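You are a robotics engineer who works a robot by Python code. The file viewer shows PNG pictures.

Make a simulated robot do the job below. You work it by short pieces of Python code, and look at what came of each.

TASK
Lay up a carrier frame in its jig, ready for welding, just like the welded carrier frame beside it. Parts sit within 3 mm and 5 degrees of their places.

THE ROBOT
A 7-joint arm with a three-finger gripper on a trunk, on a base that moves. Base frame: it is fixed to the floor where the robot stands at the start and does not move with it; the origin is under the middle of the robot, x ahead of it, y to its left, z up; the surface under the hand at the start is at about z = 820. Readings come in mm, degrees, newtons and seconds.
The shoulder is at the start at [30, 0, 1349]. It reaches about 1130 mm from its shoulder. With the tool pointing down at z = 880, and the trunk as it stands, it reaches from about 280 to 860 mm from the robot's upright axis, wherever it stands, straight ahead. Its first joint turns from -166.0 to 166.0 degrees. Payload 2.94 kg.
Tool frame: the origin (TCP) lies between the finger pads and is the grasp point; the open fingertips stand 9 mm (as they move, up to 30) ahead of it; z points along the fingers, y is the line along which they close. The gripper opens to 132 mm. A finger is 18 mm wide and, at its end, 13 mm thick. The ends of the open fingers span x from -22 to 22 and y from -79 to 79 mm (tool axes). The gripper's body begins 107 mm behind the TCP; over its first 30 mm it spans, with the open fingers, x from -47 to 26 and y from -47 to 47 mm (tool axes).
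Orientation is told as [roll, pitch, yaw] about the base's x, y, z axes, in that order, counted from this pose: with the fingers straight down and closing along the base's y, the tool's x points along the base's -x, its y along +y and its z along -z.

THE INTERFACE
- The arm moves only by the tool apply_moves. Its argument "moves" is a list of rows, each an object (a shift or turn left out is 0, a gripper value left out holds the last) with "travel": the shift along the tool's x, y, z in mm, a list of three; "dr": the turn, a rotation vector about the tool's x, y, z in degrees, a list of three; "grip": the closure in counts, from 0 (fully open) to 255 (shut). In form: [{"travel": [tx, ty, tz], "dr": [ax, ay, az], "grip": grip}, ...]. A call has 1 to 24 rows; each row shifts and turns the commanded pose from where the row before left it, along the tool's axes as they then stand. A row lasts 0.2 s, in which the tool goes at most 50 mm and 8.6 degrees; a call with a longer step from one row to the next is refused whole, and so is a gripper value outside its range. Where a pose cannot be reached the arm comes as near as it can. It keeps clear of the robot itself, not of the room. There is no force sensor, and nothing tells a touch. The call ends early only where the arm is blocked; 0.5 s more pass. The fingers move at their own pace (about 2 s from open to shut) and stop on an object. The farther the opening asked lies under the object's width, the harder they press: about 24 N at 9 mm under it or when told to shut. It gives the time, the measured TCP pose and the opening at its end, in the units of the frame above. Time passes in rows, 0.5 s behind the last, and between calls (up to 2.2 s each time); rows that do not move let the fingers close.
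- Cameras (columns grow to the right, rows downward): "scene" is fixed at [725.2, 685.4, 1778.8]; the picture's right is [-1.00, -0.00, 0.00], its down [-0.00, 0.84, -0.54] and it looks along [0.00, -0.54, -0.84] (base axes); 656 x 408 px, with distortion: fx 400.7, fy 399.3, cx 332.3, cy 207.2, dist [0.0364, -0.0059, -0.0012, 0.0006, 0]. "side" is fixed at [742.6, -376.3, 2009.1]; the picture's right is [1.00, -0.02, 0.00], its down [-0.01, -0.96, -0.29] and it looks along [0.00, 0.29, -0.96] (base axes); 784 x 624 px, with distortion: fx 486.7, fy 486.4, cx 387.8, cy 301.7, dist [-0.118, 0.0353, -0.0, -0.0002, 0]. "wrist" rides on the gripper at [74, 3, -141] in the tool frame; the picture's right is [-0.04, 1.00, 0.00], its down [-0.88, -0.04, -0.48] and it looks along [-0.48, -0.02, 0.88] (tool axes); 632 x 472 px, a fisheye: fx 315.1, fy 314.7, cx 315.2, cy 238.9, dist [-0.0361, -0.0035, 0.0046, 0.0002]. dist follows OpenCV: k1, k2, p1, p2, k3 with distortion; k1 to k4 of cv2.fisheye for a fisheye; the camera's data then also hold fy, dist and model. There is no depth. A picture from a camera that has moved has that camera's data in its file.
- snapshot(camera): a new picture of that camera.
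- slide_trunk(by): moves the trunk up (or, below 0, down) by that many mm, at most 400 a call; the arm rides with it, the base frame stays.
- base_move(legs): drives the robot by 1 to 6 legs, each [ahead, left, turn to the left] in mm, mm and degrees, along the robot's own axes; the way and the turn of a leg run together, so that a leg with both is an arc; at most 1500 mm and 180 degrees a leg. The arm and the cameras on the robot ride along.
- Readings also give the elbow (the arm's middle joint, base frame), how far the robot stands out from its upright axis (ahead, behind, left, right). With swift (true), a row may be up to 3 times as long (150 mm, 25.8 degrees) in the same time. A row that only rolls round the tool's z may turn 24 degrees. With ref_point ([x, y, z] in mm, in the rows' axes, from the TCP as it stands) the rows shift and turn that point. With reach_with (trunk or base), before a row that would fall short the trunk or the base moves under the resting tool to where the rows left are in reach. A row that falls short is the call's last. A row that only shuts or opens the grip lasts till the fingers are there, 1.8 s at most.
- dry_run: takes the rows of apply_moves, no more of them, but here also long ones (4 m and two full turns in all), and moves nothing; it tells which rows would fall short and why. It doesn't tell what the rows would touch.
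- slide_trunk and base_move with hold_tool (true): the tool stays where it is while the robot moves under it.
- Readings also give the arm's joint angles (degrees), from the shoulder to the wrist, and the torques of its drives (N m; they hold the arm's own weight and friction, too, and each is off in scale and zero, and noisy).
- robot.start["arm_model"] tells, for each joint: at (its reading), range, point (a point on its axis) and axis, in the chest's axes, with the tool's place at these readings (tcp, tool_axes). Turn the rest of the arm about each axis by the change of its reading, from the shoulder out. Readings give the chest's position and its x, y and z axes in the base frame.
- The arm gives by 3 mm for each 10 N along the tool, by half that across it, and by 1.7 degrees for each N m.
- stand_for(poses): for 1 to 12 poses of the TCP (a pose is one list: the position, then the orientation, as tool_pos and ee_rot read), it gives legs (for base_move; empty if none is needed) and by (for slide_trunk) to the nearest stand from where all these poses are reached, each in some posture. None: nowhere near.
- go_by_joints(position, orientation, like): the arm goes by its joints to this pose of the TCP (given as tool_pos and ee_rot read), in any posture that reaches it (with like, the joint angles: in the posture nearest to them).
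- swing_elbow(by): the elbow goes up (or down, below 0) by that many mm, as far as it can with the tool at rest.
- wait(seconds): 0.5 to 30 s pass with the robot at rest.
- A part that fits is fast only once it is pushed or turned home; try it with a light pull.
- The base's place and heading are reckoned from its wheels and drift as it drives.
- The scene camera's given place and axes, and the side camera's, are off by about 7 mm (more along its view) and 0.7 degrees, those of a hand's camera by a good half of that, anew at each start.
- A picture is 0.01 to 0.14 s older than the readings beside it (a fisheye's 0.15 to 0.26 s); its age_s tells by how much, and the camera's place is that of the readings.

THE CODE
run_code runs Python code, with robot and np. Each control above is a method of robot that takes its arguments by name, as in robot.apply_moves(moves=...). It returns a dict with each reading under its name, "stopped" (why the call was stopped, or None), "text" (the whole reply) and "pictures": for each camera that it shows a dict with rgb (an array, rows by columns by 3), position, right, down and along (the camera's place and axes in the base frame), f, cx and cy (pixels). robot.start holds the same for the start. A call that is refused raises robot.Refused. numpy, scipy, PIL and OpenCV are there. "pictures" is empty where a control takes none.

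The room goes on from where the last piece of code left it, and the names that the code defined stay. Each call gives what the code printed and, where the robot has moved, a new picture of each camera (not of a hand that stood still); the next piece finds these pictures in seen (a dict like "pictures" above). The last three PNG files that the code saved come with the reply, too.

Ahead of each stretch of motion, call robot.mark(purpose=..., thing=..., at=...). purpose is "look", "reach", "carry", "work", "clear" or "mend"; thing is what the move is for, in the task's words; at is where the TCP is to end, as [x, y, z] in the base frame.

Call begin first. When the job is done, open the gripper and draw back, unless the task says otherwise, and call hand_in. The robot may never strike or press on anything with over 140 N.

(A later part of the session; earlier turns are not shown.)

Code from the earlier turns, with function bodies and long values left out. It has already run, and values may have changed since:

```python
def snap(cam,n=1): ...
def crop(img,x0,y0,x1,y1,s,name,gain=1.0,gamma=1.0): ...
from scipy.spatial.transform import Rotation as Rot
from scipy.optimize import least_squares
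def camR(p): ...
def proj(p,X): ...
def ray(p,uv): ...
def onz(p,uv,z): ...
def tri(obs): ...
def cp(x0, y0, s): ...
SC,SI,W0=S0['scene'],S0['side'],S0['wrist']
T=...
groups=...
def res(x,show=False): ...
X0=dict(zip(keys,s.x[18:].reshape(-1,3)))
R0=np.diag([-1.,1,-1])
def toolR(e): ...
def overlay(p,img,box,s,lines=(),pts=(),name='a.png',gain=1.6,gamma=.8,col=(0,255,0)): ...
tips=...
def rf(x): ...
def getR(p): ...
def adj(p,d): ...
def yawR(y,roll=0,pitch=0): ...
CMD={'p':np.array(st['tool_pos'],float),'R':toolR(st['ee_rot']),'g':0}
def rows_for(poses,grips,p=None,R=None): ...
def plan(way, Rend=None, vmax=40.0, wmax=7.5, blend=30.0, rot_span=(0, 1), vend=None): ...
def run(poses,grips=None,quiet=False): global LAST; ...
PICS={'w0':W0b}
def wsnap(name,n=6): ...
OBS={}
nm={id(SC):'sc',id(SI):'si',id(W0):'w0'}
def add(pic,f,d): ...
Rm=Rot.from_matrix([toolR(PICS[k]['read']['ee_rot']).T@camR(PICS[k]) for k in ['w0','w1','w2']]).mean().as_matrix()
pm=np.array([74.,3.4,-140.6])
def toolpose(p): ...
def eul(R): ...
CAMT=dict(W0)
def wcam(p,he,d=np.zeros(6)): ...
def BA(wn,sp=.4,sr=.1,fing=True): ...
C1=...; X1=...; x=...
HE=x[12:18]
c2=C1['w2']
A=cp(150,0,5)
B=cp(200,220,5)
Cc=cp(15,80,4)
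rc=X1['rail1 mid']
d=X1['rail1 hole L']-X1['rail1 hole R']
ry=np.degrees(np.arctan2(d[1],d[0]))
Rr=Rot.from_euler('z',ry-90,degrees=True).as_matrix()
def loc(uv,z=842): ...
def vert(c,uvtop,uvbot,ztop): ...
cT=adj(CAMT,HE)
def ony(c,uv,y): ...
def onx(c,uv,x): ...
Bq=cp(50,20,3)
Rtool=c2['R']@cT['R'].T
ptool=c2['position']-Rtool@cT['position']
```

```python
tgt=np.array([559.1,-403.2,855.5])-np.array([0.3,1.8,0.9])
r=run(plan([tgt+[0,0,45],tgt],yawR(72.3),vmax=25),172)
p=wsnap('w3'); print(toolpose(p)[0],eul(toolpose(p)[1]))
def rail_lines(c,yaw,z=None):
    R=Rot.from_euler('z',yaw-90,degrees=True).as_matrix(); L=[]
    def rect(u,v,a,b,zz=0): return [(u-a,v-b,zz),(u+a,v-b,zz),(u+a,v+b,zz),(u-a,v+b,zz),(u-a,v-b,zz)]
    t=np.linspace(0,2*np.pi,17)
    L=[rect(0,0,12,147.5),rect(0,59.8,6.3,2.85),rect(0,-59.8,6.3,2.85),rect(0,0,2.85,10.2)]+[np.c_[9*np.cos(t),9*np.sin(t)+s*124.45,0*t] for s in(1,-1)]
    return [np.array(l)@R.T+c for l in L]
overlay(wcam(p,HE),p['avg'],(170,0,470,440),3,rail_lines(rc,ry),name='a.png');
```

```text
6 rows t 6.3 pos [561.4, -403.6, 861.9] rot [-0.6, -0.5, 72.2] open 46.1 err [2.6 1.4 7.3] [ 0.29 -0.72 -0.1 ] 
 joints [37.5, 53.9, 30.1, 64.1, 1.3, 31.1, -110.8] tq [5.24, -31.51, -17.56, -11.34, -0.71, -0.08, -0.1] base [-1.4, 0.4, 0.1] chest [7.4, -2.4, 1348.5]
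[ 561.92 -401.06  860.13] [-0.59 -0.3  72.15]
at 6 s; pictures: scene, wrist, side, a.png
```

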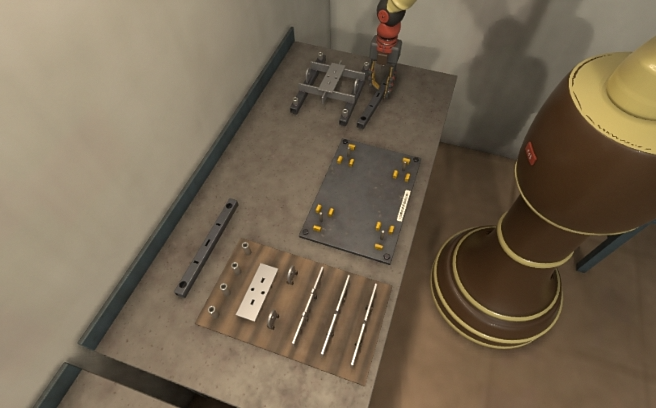

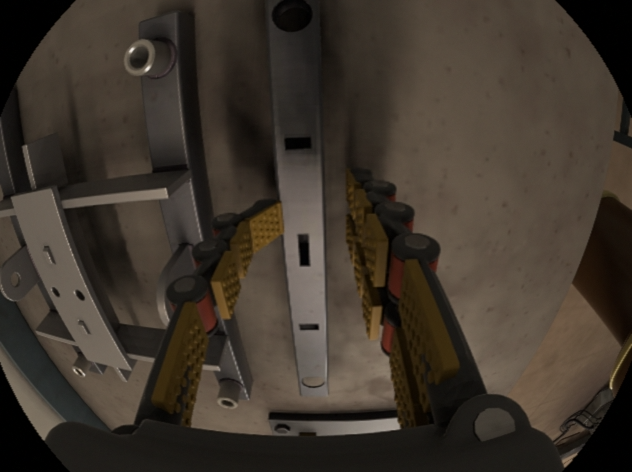

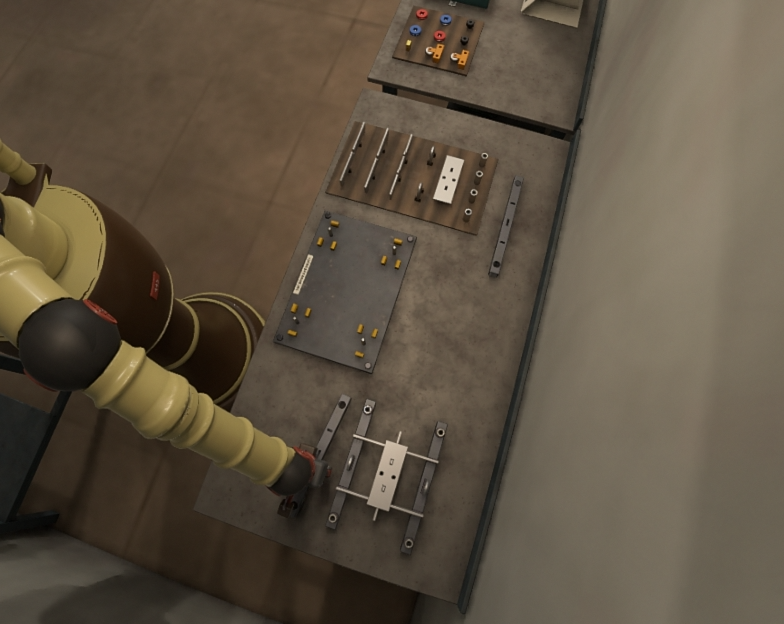

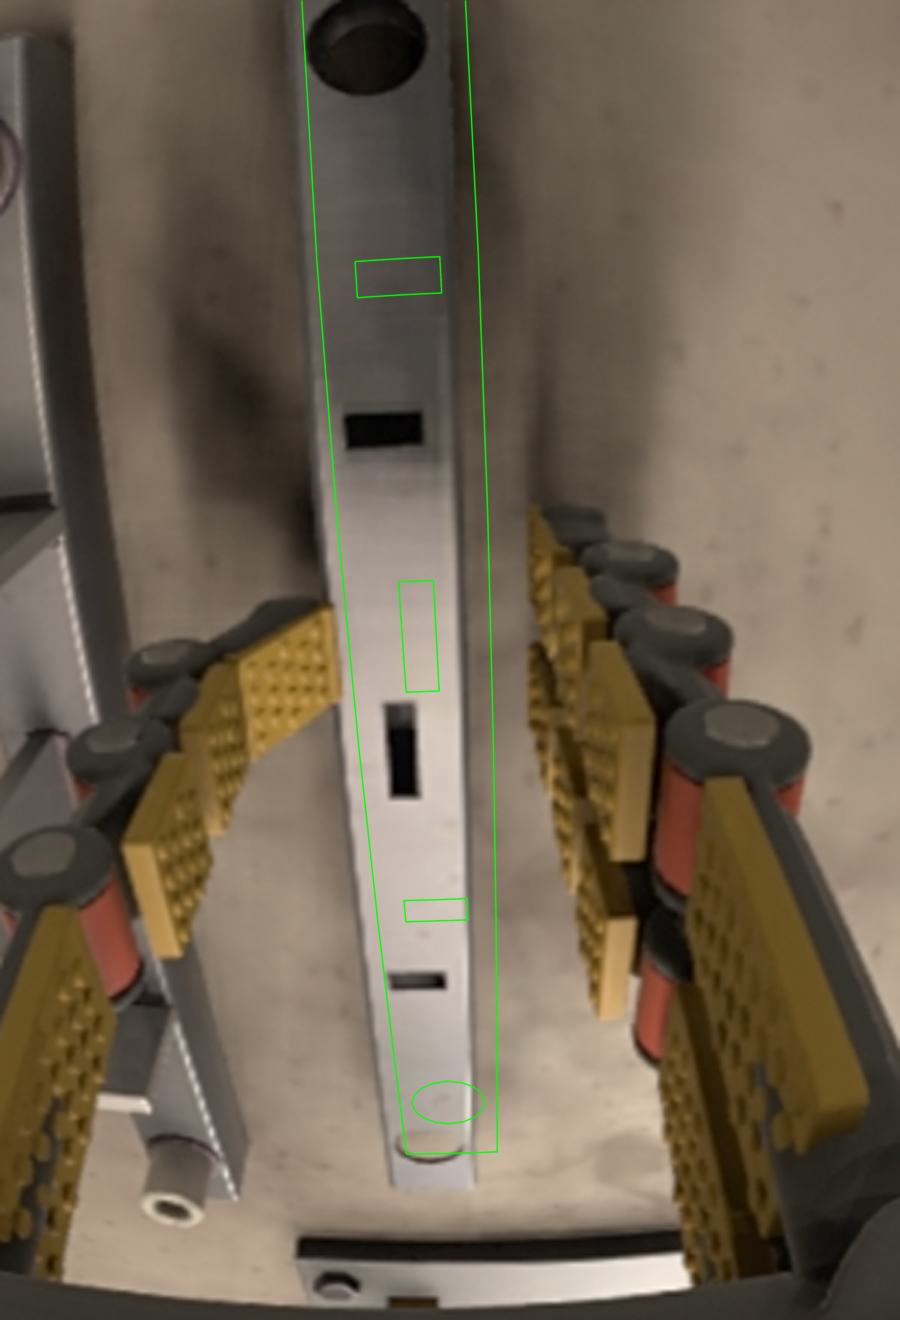

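```python
PICS['sc3']=snap('scene',4); PICS['si3']=snap('side',4)
a=overlay(C1['sc'],PICS['sc3']['avg'],(320,10,430,135),8,rail_lines(rc,ry),name='a.png',gain=1.5)
a=overlay(C1['si'],PICS['si3']['avg'],(255,380,400,545),6,rail_lines(rc,ry),name='b.png',gain=1.9)
p=PICS['w3']
overlay(wcam(p,HE),p['avg'],(0,0,632,472),2,rail_lines(rc,ry),pts=[X1[k] for k in X1],name='c.png');
print(LAST['text'])
```

```text
time_s: 6.3
tool_pos: [561.4, -403.6, 861.9]
ee_rot: [-0.6, -0.5, 72.2]
opening: 46.1
joint angles: [37.5, 53.9, 30.1, 64.1, 1.3, 31.1, -110.8]
joint torques: [5.24, -31.51, -17.56, -11.34, -0.71, -0.08, -0.1]
elbow: [351.8, -247.0, 1459.2]
joints allow a turn about the tool's z of: [280.0, -60.0]
trunk travel left (down, up): [-413.0, 127.0]
robot x, y, heading: [-1.4, 0.4, 0.1]
stands out: [626.0, 270.0, 270.0, 497.0]
chest position: [7.4, -2.4, 1348.5]
chest axes: [[1.0, 0.0001, -0.0051], [-0.0001, 1.0, 0.0017], [0.0051, -0.0017, 1.0]]
at 6 s; pictures: a.png, b.png, c.png
```

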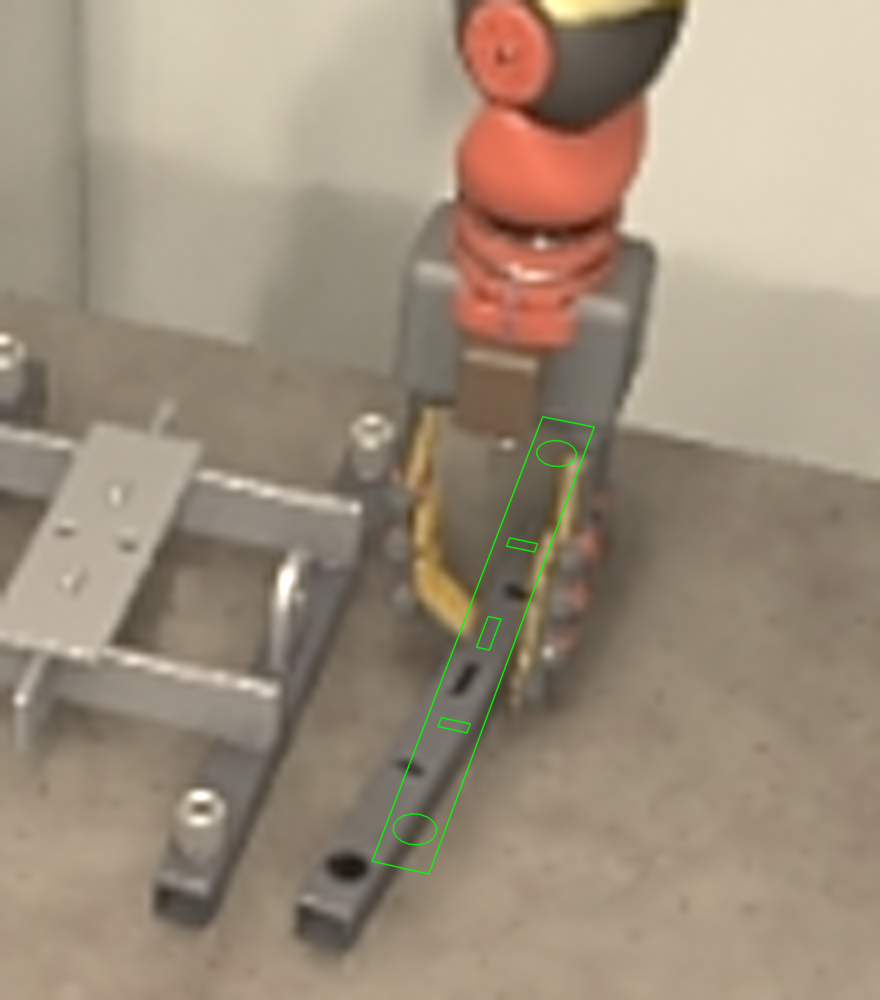

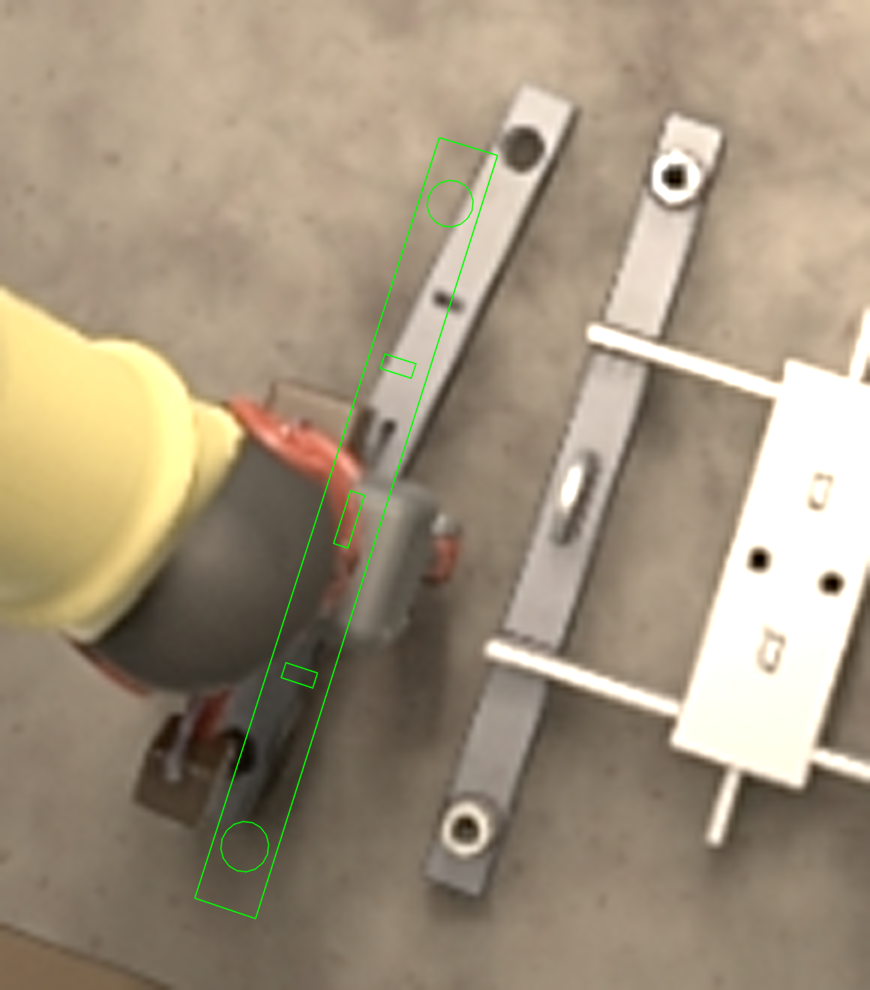

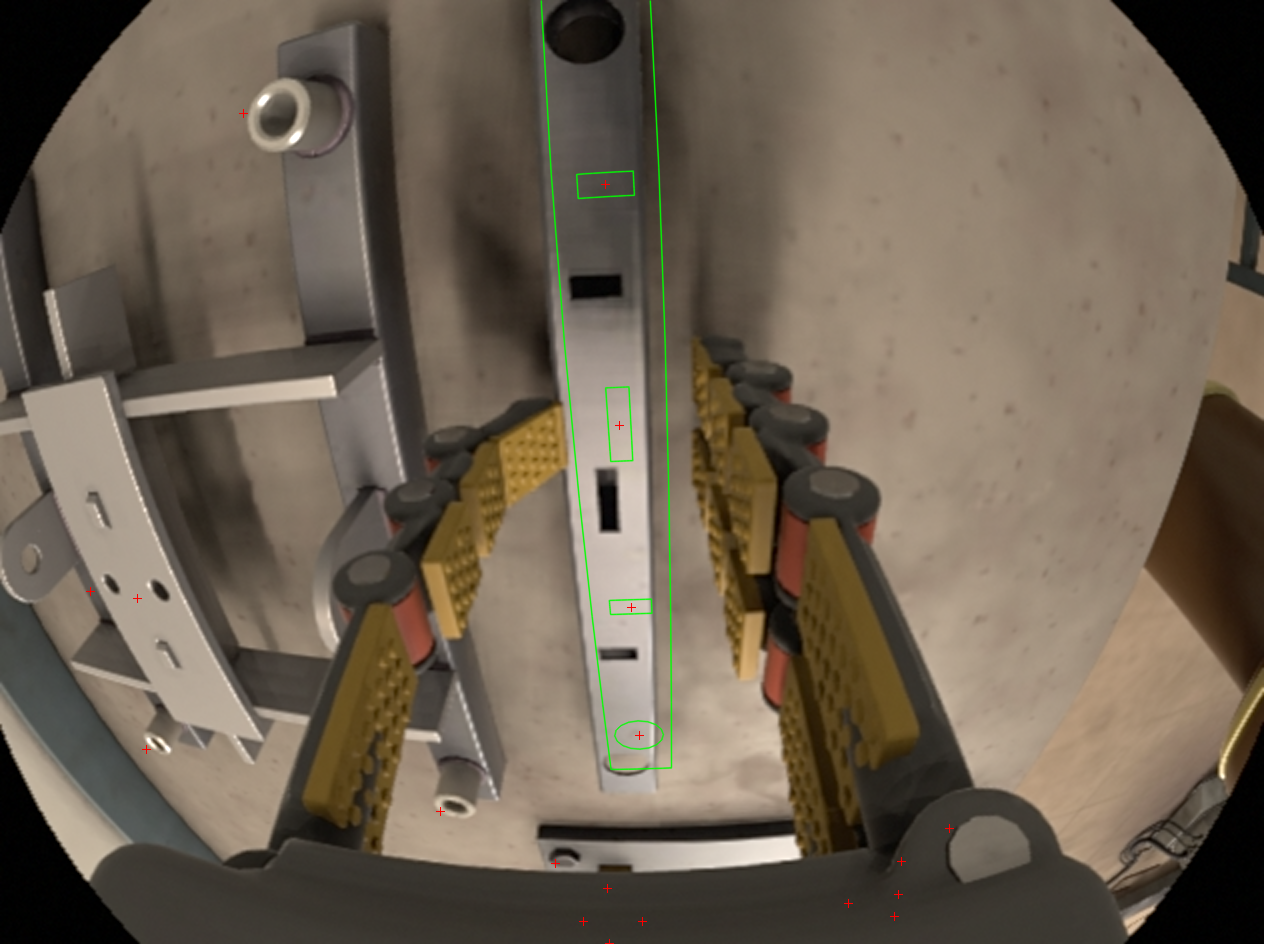

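```python
r=robot.wait(seconds=0.5); LAST=r; print(r['text'])
p=wsnap('w3b'); print(p['age_s'],toolpose(p)[0],eul(toolpose(p)[1]))
overlay(wcam(p,HE),p['avg'],(0,0,632,472),2,rail_lines(rc,ry),pts=[X1[k] for k in X1],name='c.png');
PICS['sc3']=snap('scene',4); PICS['si3']=snap('side',4)
a=overlay(C1['sc'],PICS['sc3']['avg'],(320,10,430,135),8,rail_lines(rc,ry),name='a.png',gain=1.5)
```

```text
time_s: 6.8
tool_pos: [561.9, -404.1, 860.0]
ee_rot: [-0.2, -0.4, 72.5]
opening: 45.5
joint angles: [37.5, 54.4, 29.9, 63.8, 1.0, 31.6, -110.8]
joint torques: [3.43, -32.2, -17.7, -11.19, -0.52, 0.1, 0.01]
elbow: [352.2, -249.0, 1459.1]
trunk travel left (down, up): [-413.0, 127.0]
robot x, y, heading: [-1.4, 0.4, 0.1]
stands out: [628.0, 270.0, 270.0, 498.0]
chest position: [7.2, -2.9, 1348.5]
chest axes: [[1.0, -0.0001, -0.005], [0.0001, 1.0, 0.002], [0.005, -0.002, 1.0]]
0.18 [ 561.18 -403.78  858.3 ] [-0.26 -0.29 72.45]
at 7 s; pictures: scene, wrist, side, c.png, a.png
```

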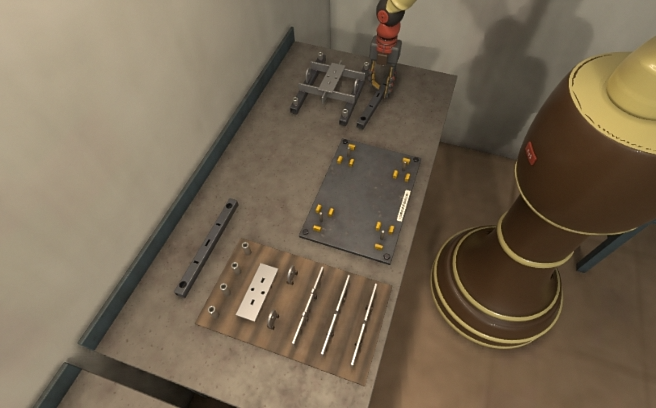

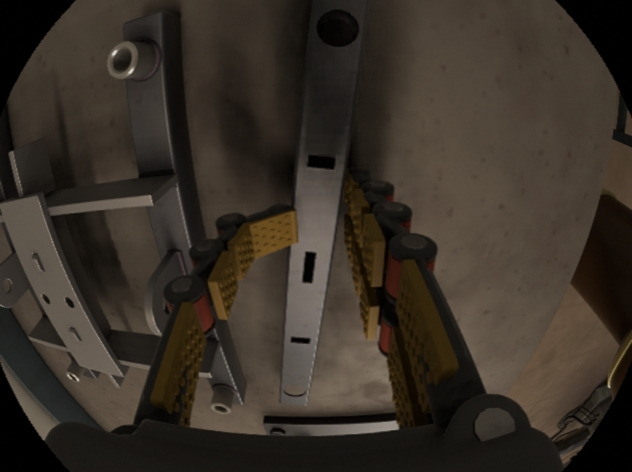

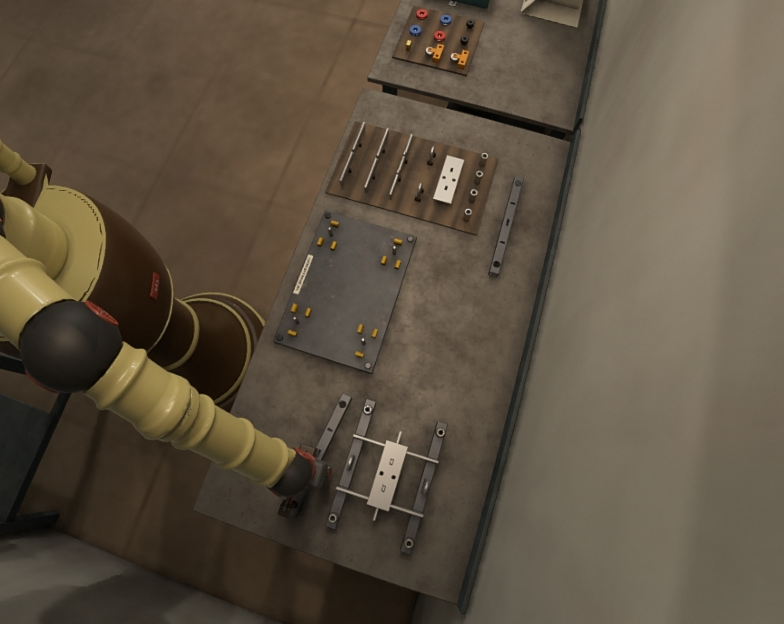

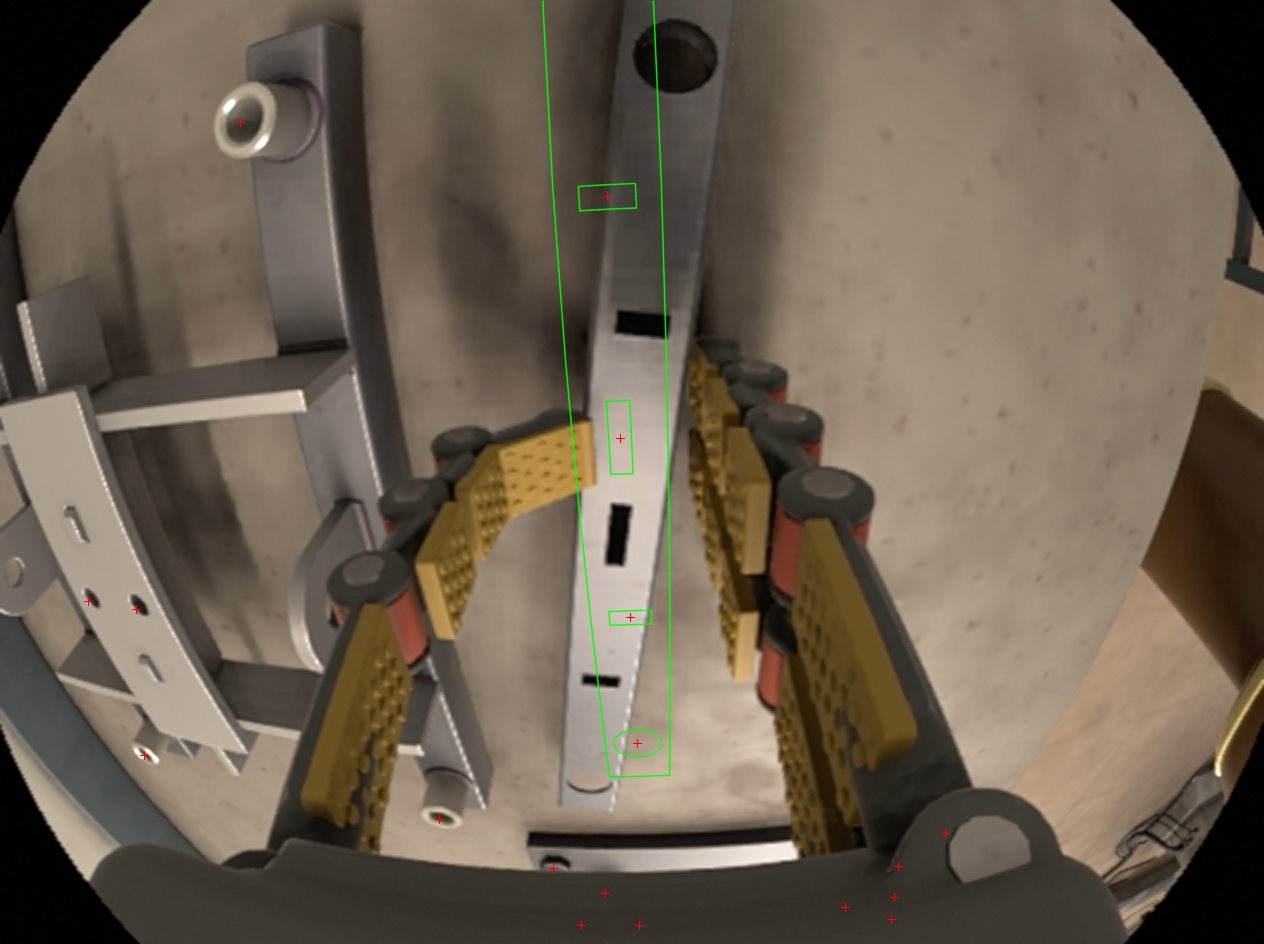

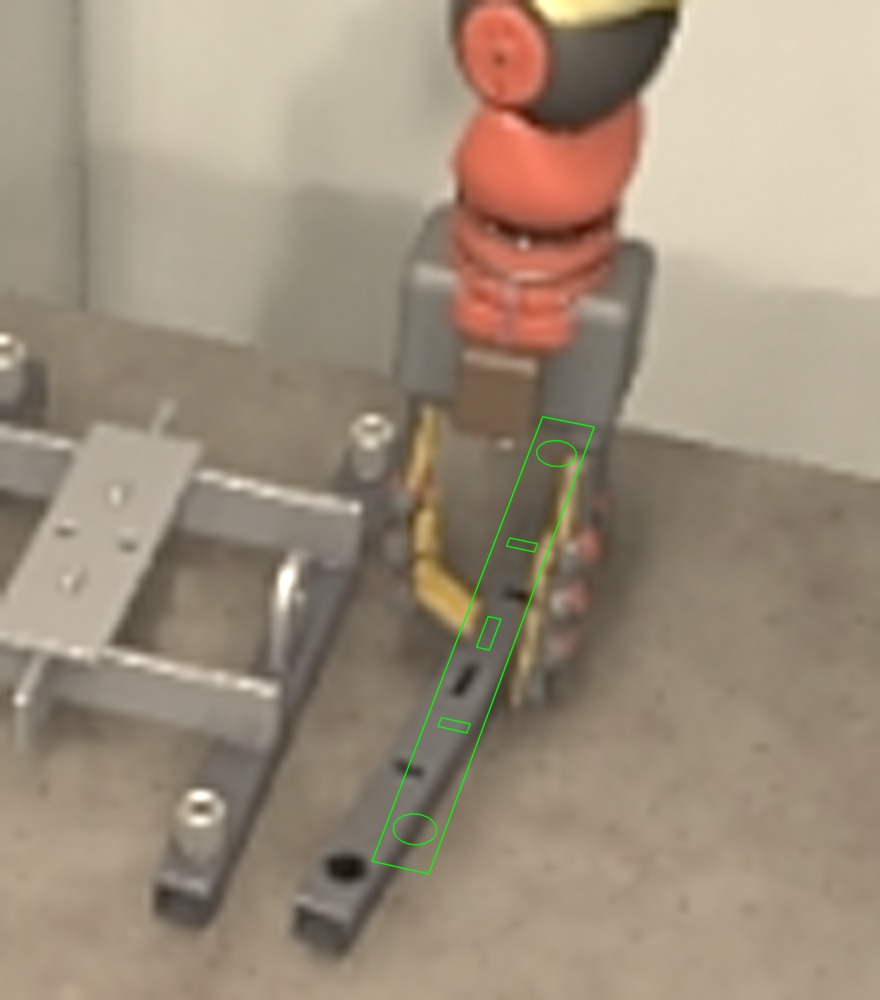

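```python
c=wcam(PICS['w3b'],HE); f=cp(0,0,2)
Q=onz(c,[f(675,55),f(643,324),f(618,535),f(601,681)],842); print(Q)
d=Q[3]-Q[0]; ry2=np.degrees(np.arctan2(d[1],d[0])); rc2=(Q[1]+Q[3])/2; print(ry2,rc2)
robot.mark(purpose='mend',thing='side rail',at=[float(rc2[0]),float(rc2[1]),890.])
poses=plan([CMD['p']+[0,0,33],[rc2[0],rc2[1]-1,893]],yawR(ry2),vmax=18,blend=10,rot_span=(.4,1))
poses+=[poses[-1]]
r=run(poses,[172,172]+[155]*(len(poses)-2))
p=wsnap('w4'); print(toolpose(p)[0],eul(toolpose(p)[1]))
overlay(wcam(p,HE),p['avg'],(0,0,632,472),2,rail_lines(rc2,ry2),pts=[X1[k] for k in X1 if not k.startswith('rail1')],name='c.png');
```

```text
[[ 515.71 -486.82  842.  ]
 [ 543.78 -429.08  842.  ]
 [ 569.82 -375.82  842.  ]
 [ 596.05 -322.17  842.  ]]
63.99096071892971 [ 569.91 -375.63  842.  ]
7 rows t 8.5 pos [568.5, -374.7, 895.0] rot [-0.2, -0.1, 63.9] open 52.3 err [-1.41  1.93  2.  ] [ 0.   -0.22 -0.09] 
 joints [35.0, 48.8, 31.0, 68.3, 0.4, 31.5, -99.3] tq [2.33, -35.63, -20.88, -12.58, 0.15, 0.21, -0.01] base [-1.4, 0.4, 0.1] chest [7.1, -3.6, 1348.1]
[ 569.82 -373.88  893.13] [-0.17 -0.09 63.96]
at 8 s; pictures: scene, wrist, side, c.png
```

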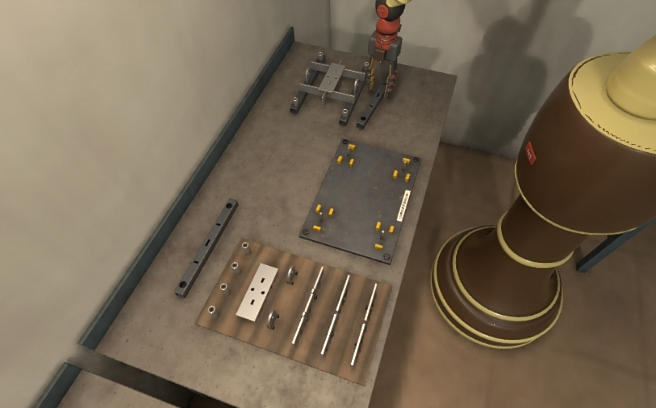

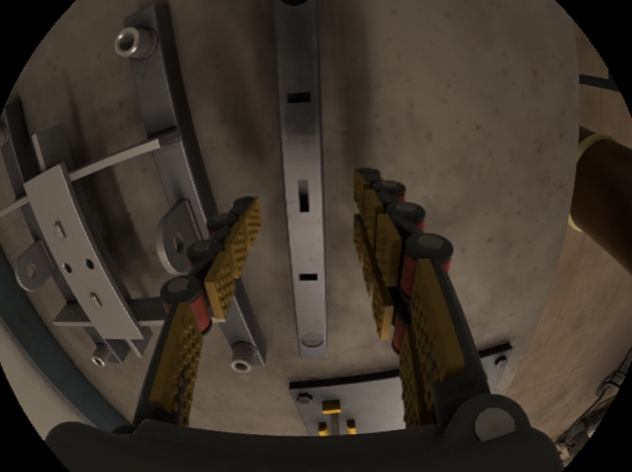

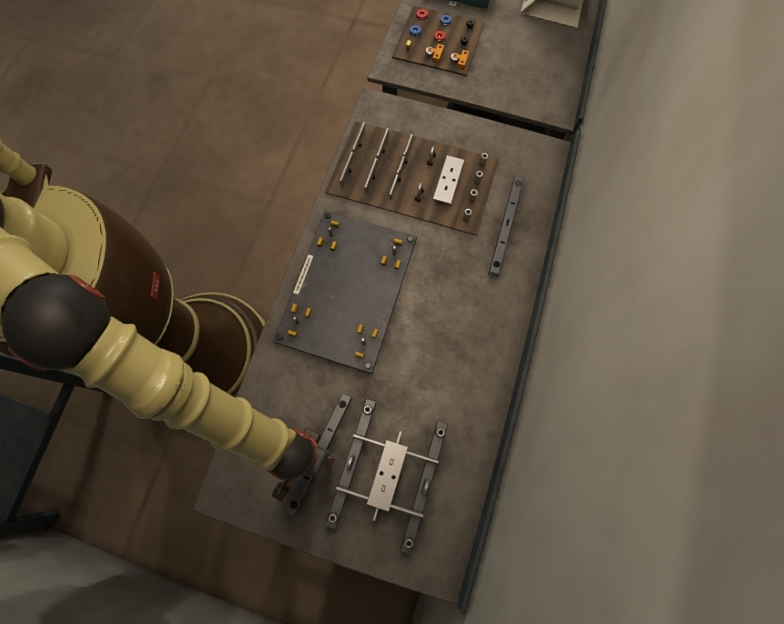

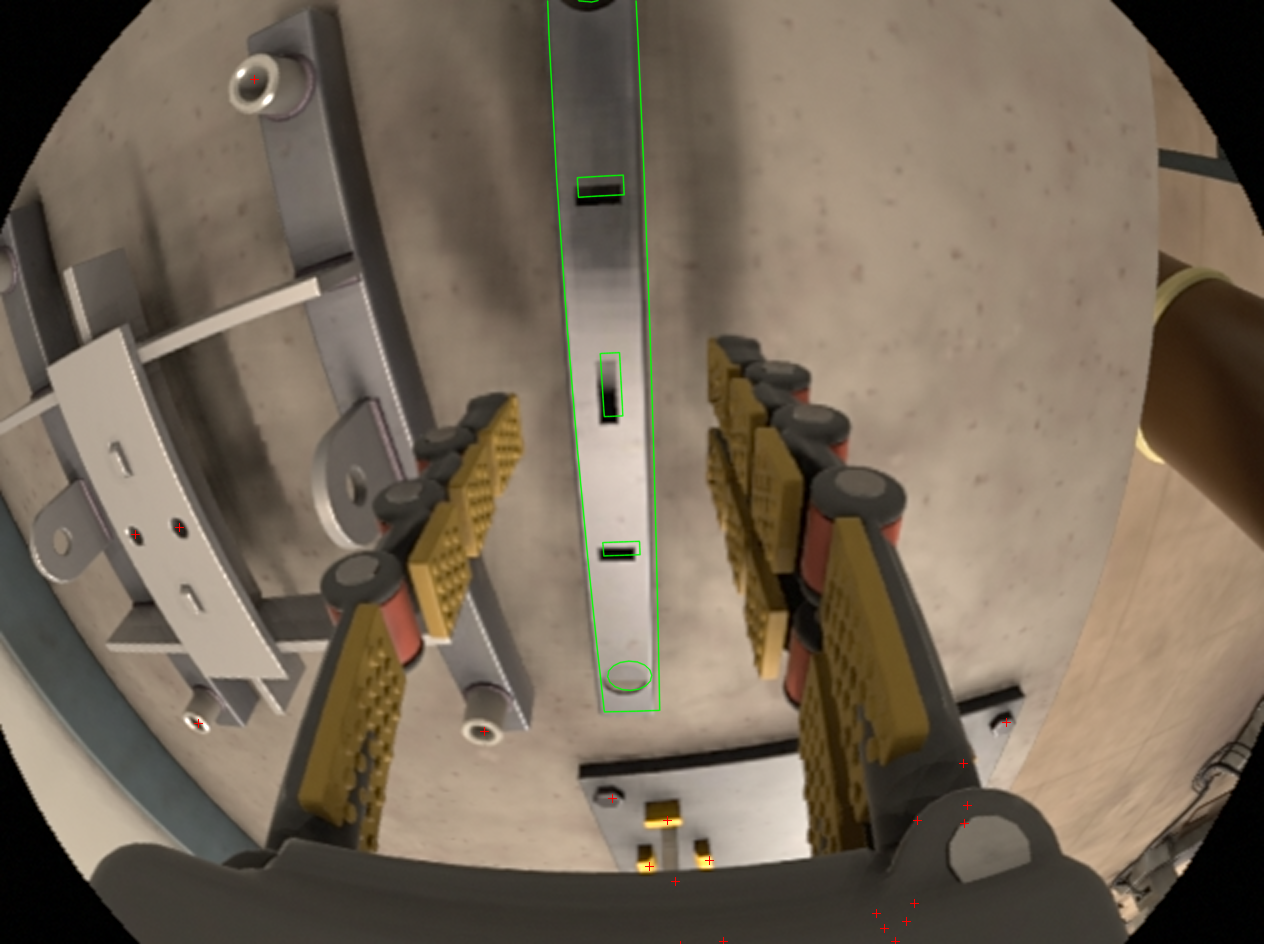

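```python
f=cp(0,0,2); uv=np.array([f(599,195),f(608.5,392),f(617.5,554),f(627,677)])
def rf(x):
    R=Rot.from_euler('z',x[3],degrees=True).as_matrix()
    return (proj(cT,np.array([[59.8,0,0],[0,0,0],[-59.8,0,0],[-124.45,0,0]])@R.T+x[:3])-uv).ravel()
s=least_squares(rf,[0,0,50,0]); print(s.x,s.fun)
d=s.x[:3]-[0,0,13.]
tgt=CMD['p']+CMD['R']@d; print(tgt)
robot.mark(purpose='reach',thing='side rail',at=[float(a) for a in tgt])
poses=plan([tgt],vmax=14); poses+=[poses[-1]]
r=run(poses)
p=wsnap('w5'); print(toolpose(p)[0],eul(toolpose(p)[1]))
overlay(wcam(p,HE),p['avg'],(0,0,632,472),2,rail_lines(rc2,ry2),pts=[X1[k] for k in X1 if not k.startswith('rail1')],name='c.png');
```

```text
[-1.25 -1.6  52.59  0.17] [-0.23  0.16  0.2  -0.01  0.4  -0.64 -0.39  0.6 ]
[ 571.9  -376.2   853.41]
6 rows t 10.0 pos [570.1, -374.6, 855.8] rot [-0.2, -0.1, 63.9] open 52.3 err [-1.8   1.6   2.39] [ 0.   -0.22 -0.09] 
 joints [34.9, 53.3, 31.0, 65.3, 0.5, 30.0, -99.3] tq [1.9, -36.15, -20.21, -12.22, 0.03, 0.06, 0.06] base [-1.4, 0.4, 0.1] chest [7.3, -3.6, 1348.2]
[ 569.71 -374.23  854.59] [-0.23 -0.06 63.96]
at 10 s; pictures: scene, wrist, side, c.png
```

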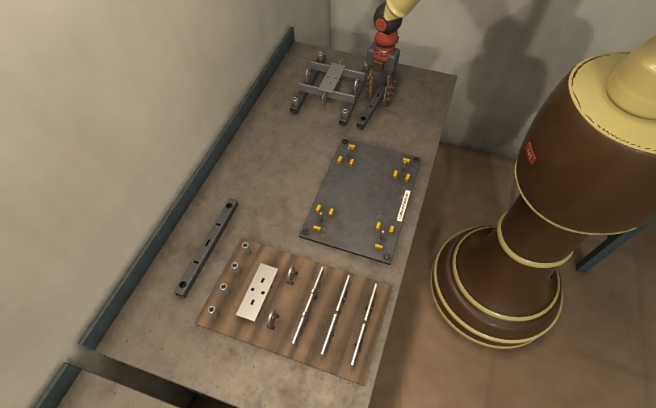

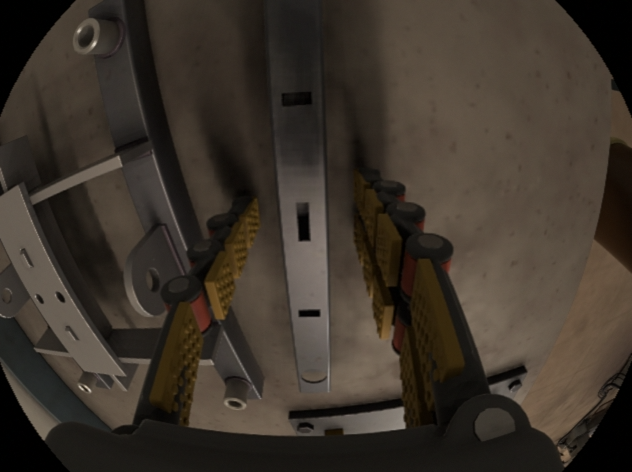

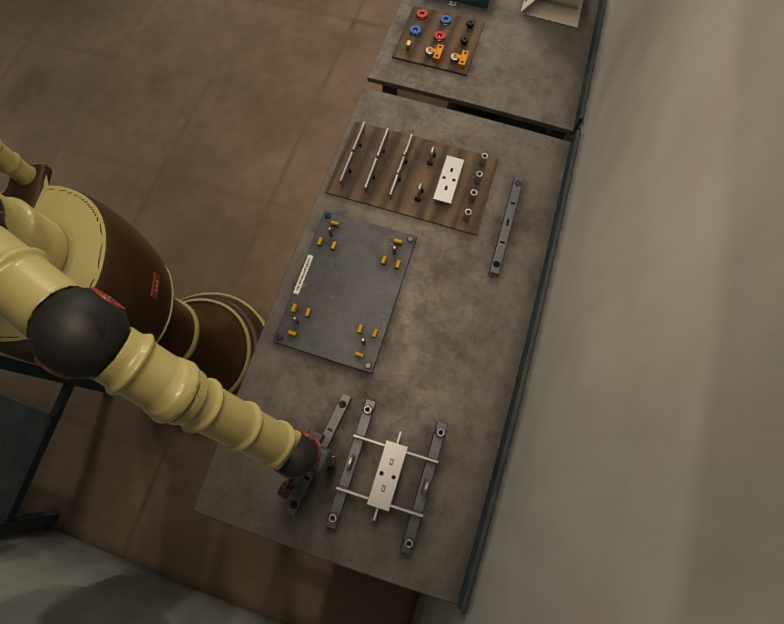

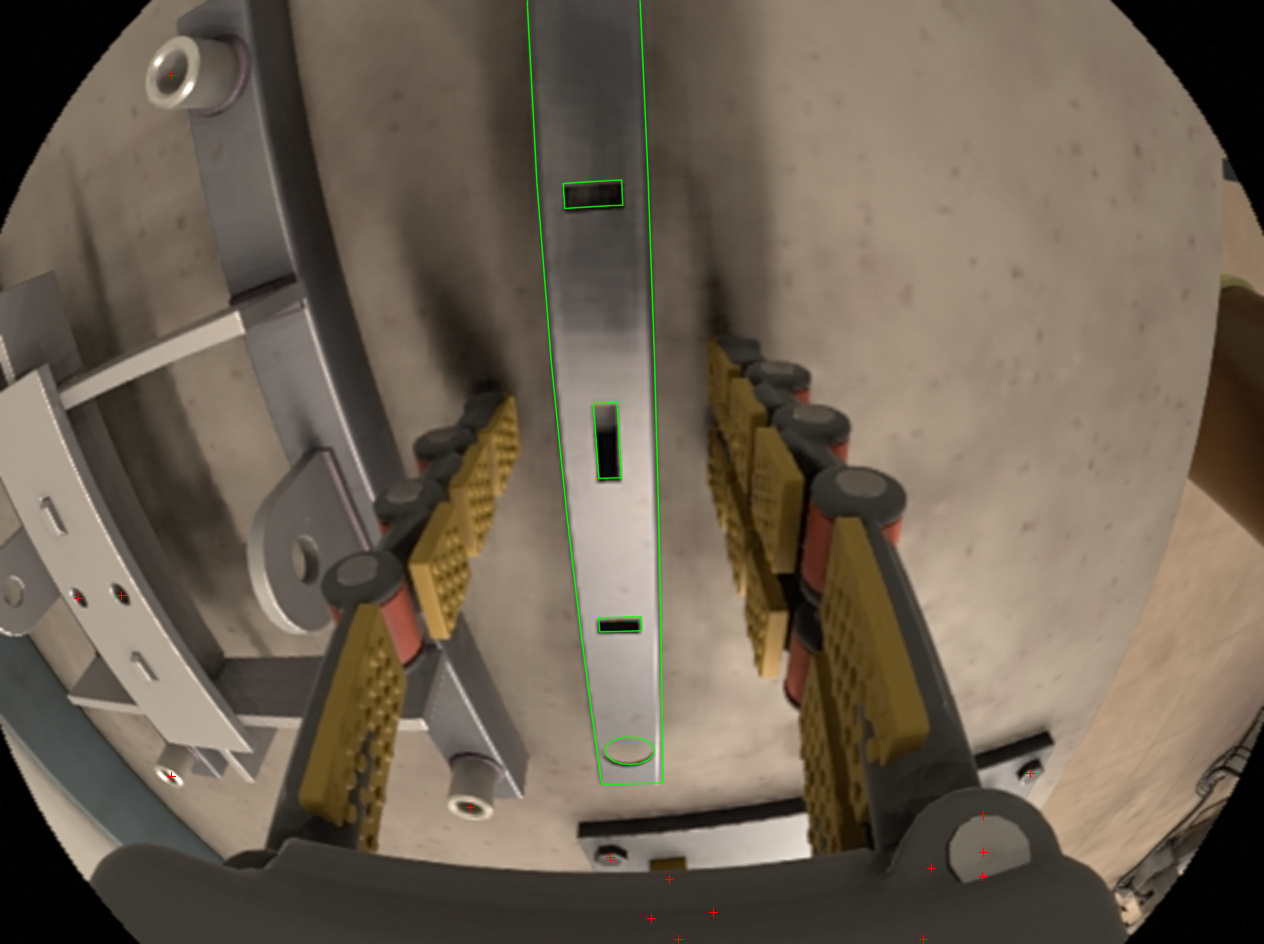

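```python
def hold(n=1): return [(CMD['p'].copy(),CMD['R'].copy())]*n
def grip(g,quiet=False):
    global LAST
    r=robot.apply_moves(moves=[{'grip':int(g)}]); LAST=r
    if not quiet: print('grip',g,'t',r['time_s'],'open',r['opening'],r['tool_pos'],r['ee_rot'],r['stopped'])
    return r
grip(228)
p=wsnap('w6'); crop(p['avg'],170,0,470,440,2,'a.png',1.6,.8)
jc=np.mean([X1[k] for k in X1 if k.startswith('pin')],0); dv=X1['pin NL']-X1['pin NR']+X1['pin FL']-X1['pin FR']; ang=np.degrees(np.arctan2(dv[1],dv[0]))-90
Rj=Rot.from_euler('z',ang,degrees=True).as_matrix(); J0=np.r_[jc[:2],0]; print(jc,ang)
toJ=lambda X:(np.array(X)-J0)@Rj; frJ=lambda U:np.array(U,float)@Rj.T+J0
print('edge',toJ(onz(C1['si'],[(364,91),(195,510)],820)),toJ(onz(C1['sc'],[(457,76),(373,400)],820)))
for k in X1:
    if k[:4] in('rail','bush','top ') or k[:2] in('c1','c2','sp'): print(k,toJ(X1[k]))
stand=frJ([-465,120,0]); print(stand)
for nme,U,y in [('rail2',toJ(X1['rail2 mid'])*[1,1,0]+[0,0,853],71),('rail2 up',toJ(X1['rail2 mid'])*[1,1,0]+[0,0,950],71),('bush4',[239,457,880],71),('c1',[-109,368,880],71),('near',[-87,124,870],71),('cross',[0,60,880],-19),('cross',[0,-60,880],-19)]:
    q=frJ(U)-stand
    print(nme,q,robot.dry_run(moves=rows_for([(CMD['p']+[0,0,100],CMD['R']),(q+[0,0,40],yawR(y)),(q,yawR(y))],[None]*3))['text'])
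```

```text
grip 228 t 11.1 open 25.0 [570.2, -374.5, 855.8] [-0.2, -0.2, 63.9] None
[633.85  32.25 867.29] -18.774638226274405
edge [[-158.04  605.75  820.  ]
 [-161.2  -620.39  820.  ]] [[-169.3  -613.97  820.  ]
 [-174.93  514.29  820.  ]]
bush1 [239.5  278.56 866.5 ]
bush2 [239.2  338.66 866.5 ]
bush3 [239.41 398.5  866.49]
bush4 [239.41 458.26 866.5 ]
c1 L [-109.93  468.12  861.56]
c1 R [-108.56  269.77  861.67]
c2 L [-39.97 468.23 861.56]
c2 R [-39.17 269.86 861.67]
rail1 hole L [  66.67 -311.97  841.88]
rail1 hole R [  72.01 -560.8   842.04]
rail1 mid [  69.42 -436.34  841.98]
rail1 sL [  68.04 -376.54  842.01]
rail1 sR [  70.74 -496.14  841.98]
rail2 hole L [346.89 419.32 842.05]
rail2 hole R [346.56 169.94 842.  ]
rail2 mid [346.89 294.75 841.97]
sp L [ 29.44 468.4  860.96]
sp R [ 30.53 269.7  861.21]
top hF [177.93 374.74 841.28]
top hN [150.19 374.17 841.29]
[232.21 295.52   0.  ]
rail2 [824.93 -95.85 853.  ] every row is in reach
rail2 up [824.93 -95.85 950.  ] every row is in reach
bush4 [775.    92.49 880.  ] every row is in reach
c1 [416.88 120.23 880.  ] every row is in reach
near [ 359.17 -117.87  870.  ] every row is in reach
cross [ 420.95 -206.47  880.  ] every row is in reach
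cross [ 382.33 -320.08  880.  ] every row is in reach
at 11 s; pictures: scene, wrist, side, a.png
```

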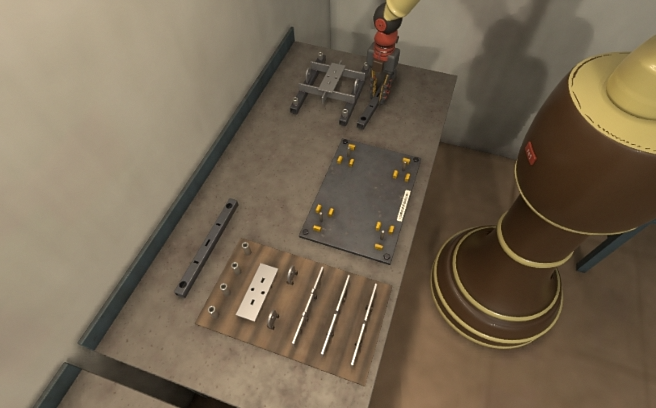

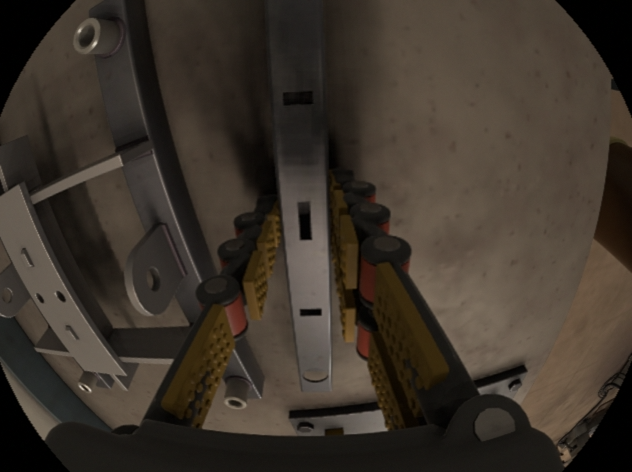

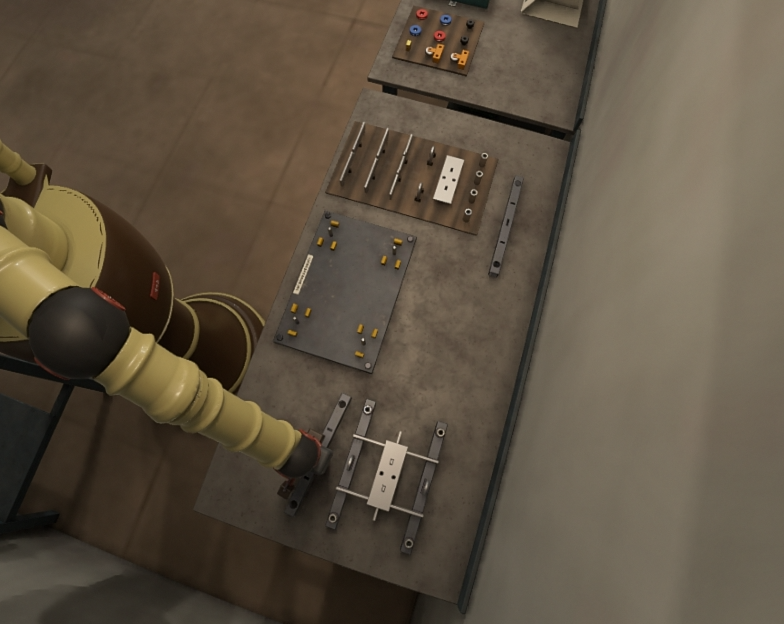

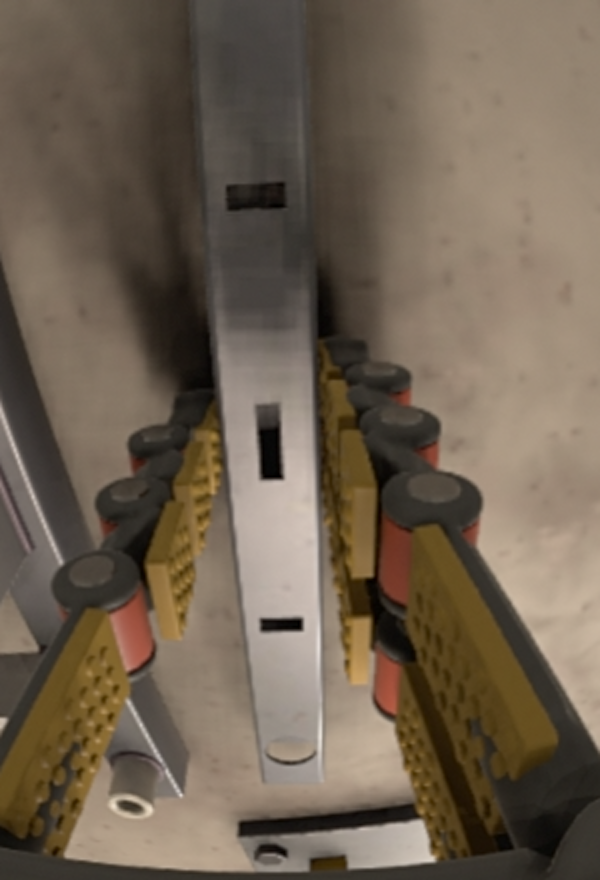

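```python
tg=frJ([-87,0,0])
robot.mark(purpose='carry',thing='side rail',at=[float(tg[0]),float(tg[1]),864.])
poses=plan([CMD['p']+[-3,0,88],[tg[0],tg[1]-40,945],[tg[0],tg[1],922]],yawR(ang+90),vmax=42,blend=45,rot_span=(.12,.8))
r=run(poses+[poses[-1]])
p=wsnap('w7'); print(toolpose(p)[0],eul(toolpose(p)[1]))
overlay(wcam(p,HE),p['avg'],(0,0,632,472),2,[],pts=[X1[k] for k in X1 if not k.startswith('rail1')],name='c.png');
```

```text
16 rows t 15.2 pos [551.1, 61.0, 926.9] rot [0.1, 0.1, 71.4] open 25.0 err [-0.37  0.75  4.9 ] [-0.06  0.13  0.17] 
 joints [-6.6, 30.7, 40.8, 88.9, -0.1, 19.3, -64.8] tq [2.05, -30.67, -19.67, -10.83, -0.02, 0.02, 0.08] base [-1.4, 0.4, 0.1] chest [7.6, 0.8, 1348.9]
[550.33  60.82 926.86] [-0.13  0.11 71.24]
at 15 s; pictures: scene, wrist, side, c.png
```

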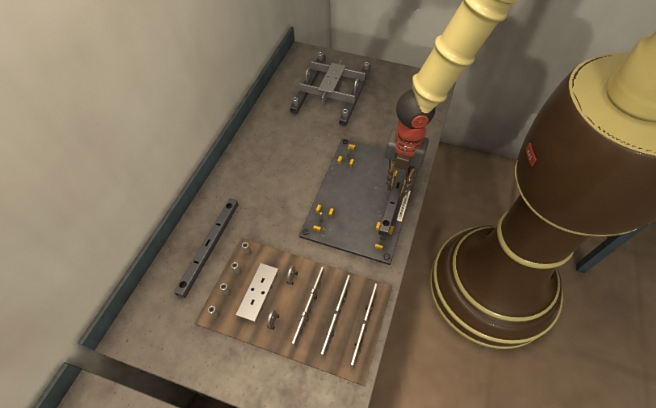

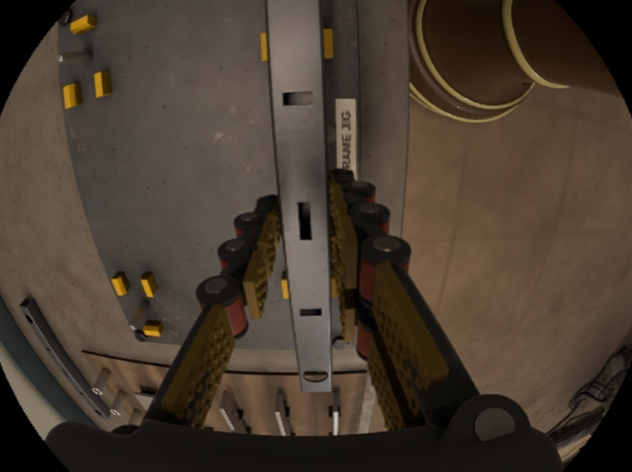

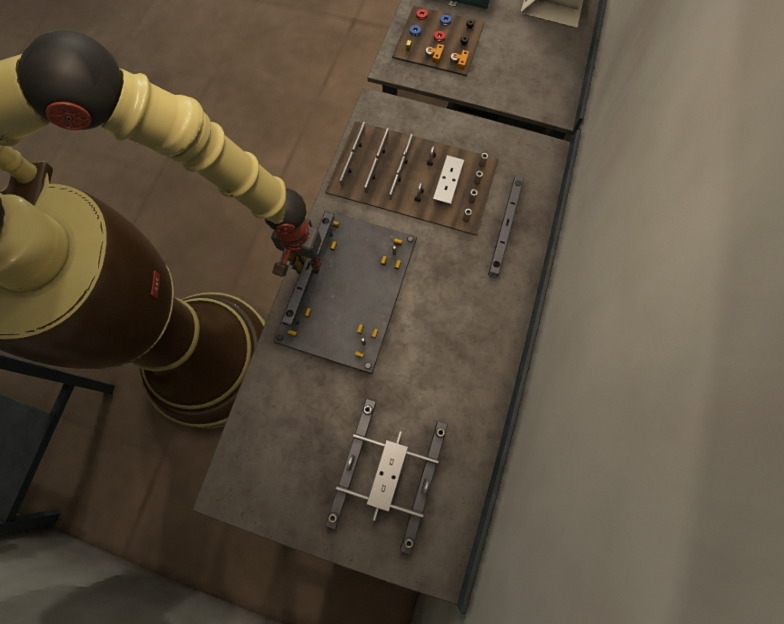

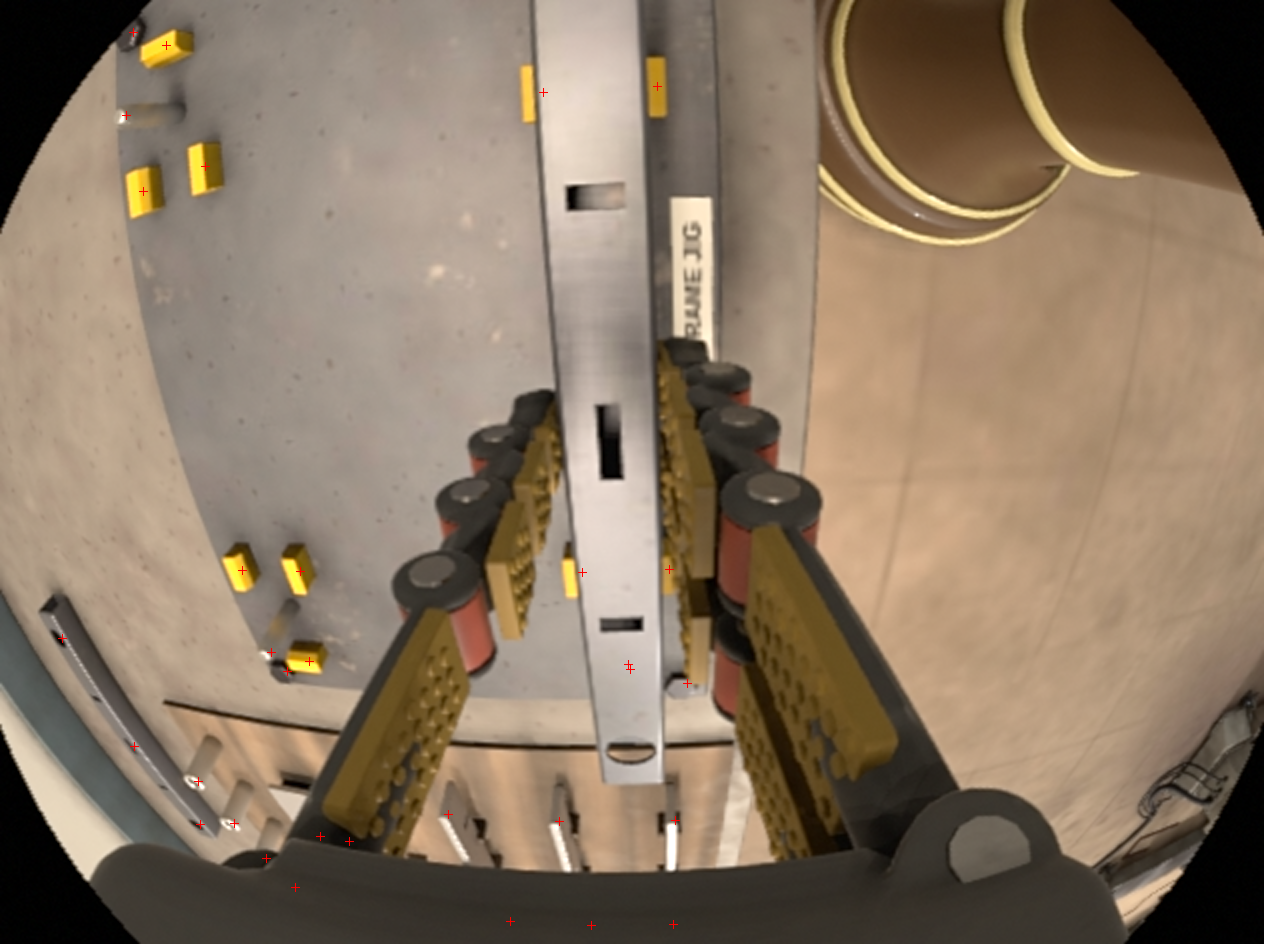

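```python
p=PICS['w7']
crop(p['avg'],50,0,130,120,9,'a.png',1.5,.8)
crop(p['avg'],250,10,350,125,9,'b.png',1.5,.8)
crop(p['avg'],100,260,360,400,5,'c.png',1.5,.8)
```

```text
at 15 s; pictures: a.png, b.png, c.png
```

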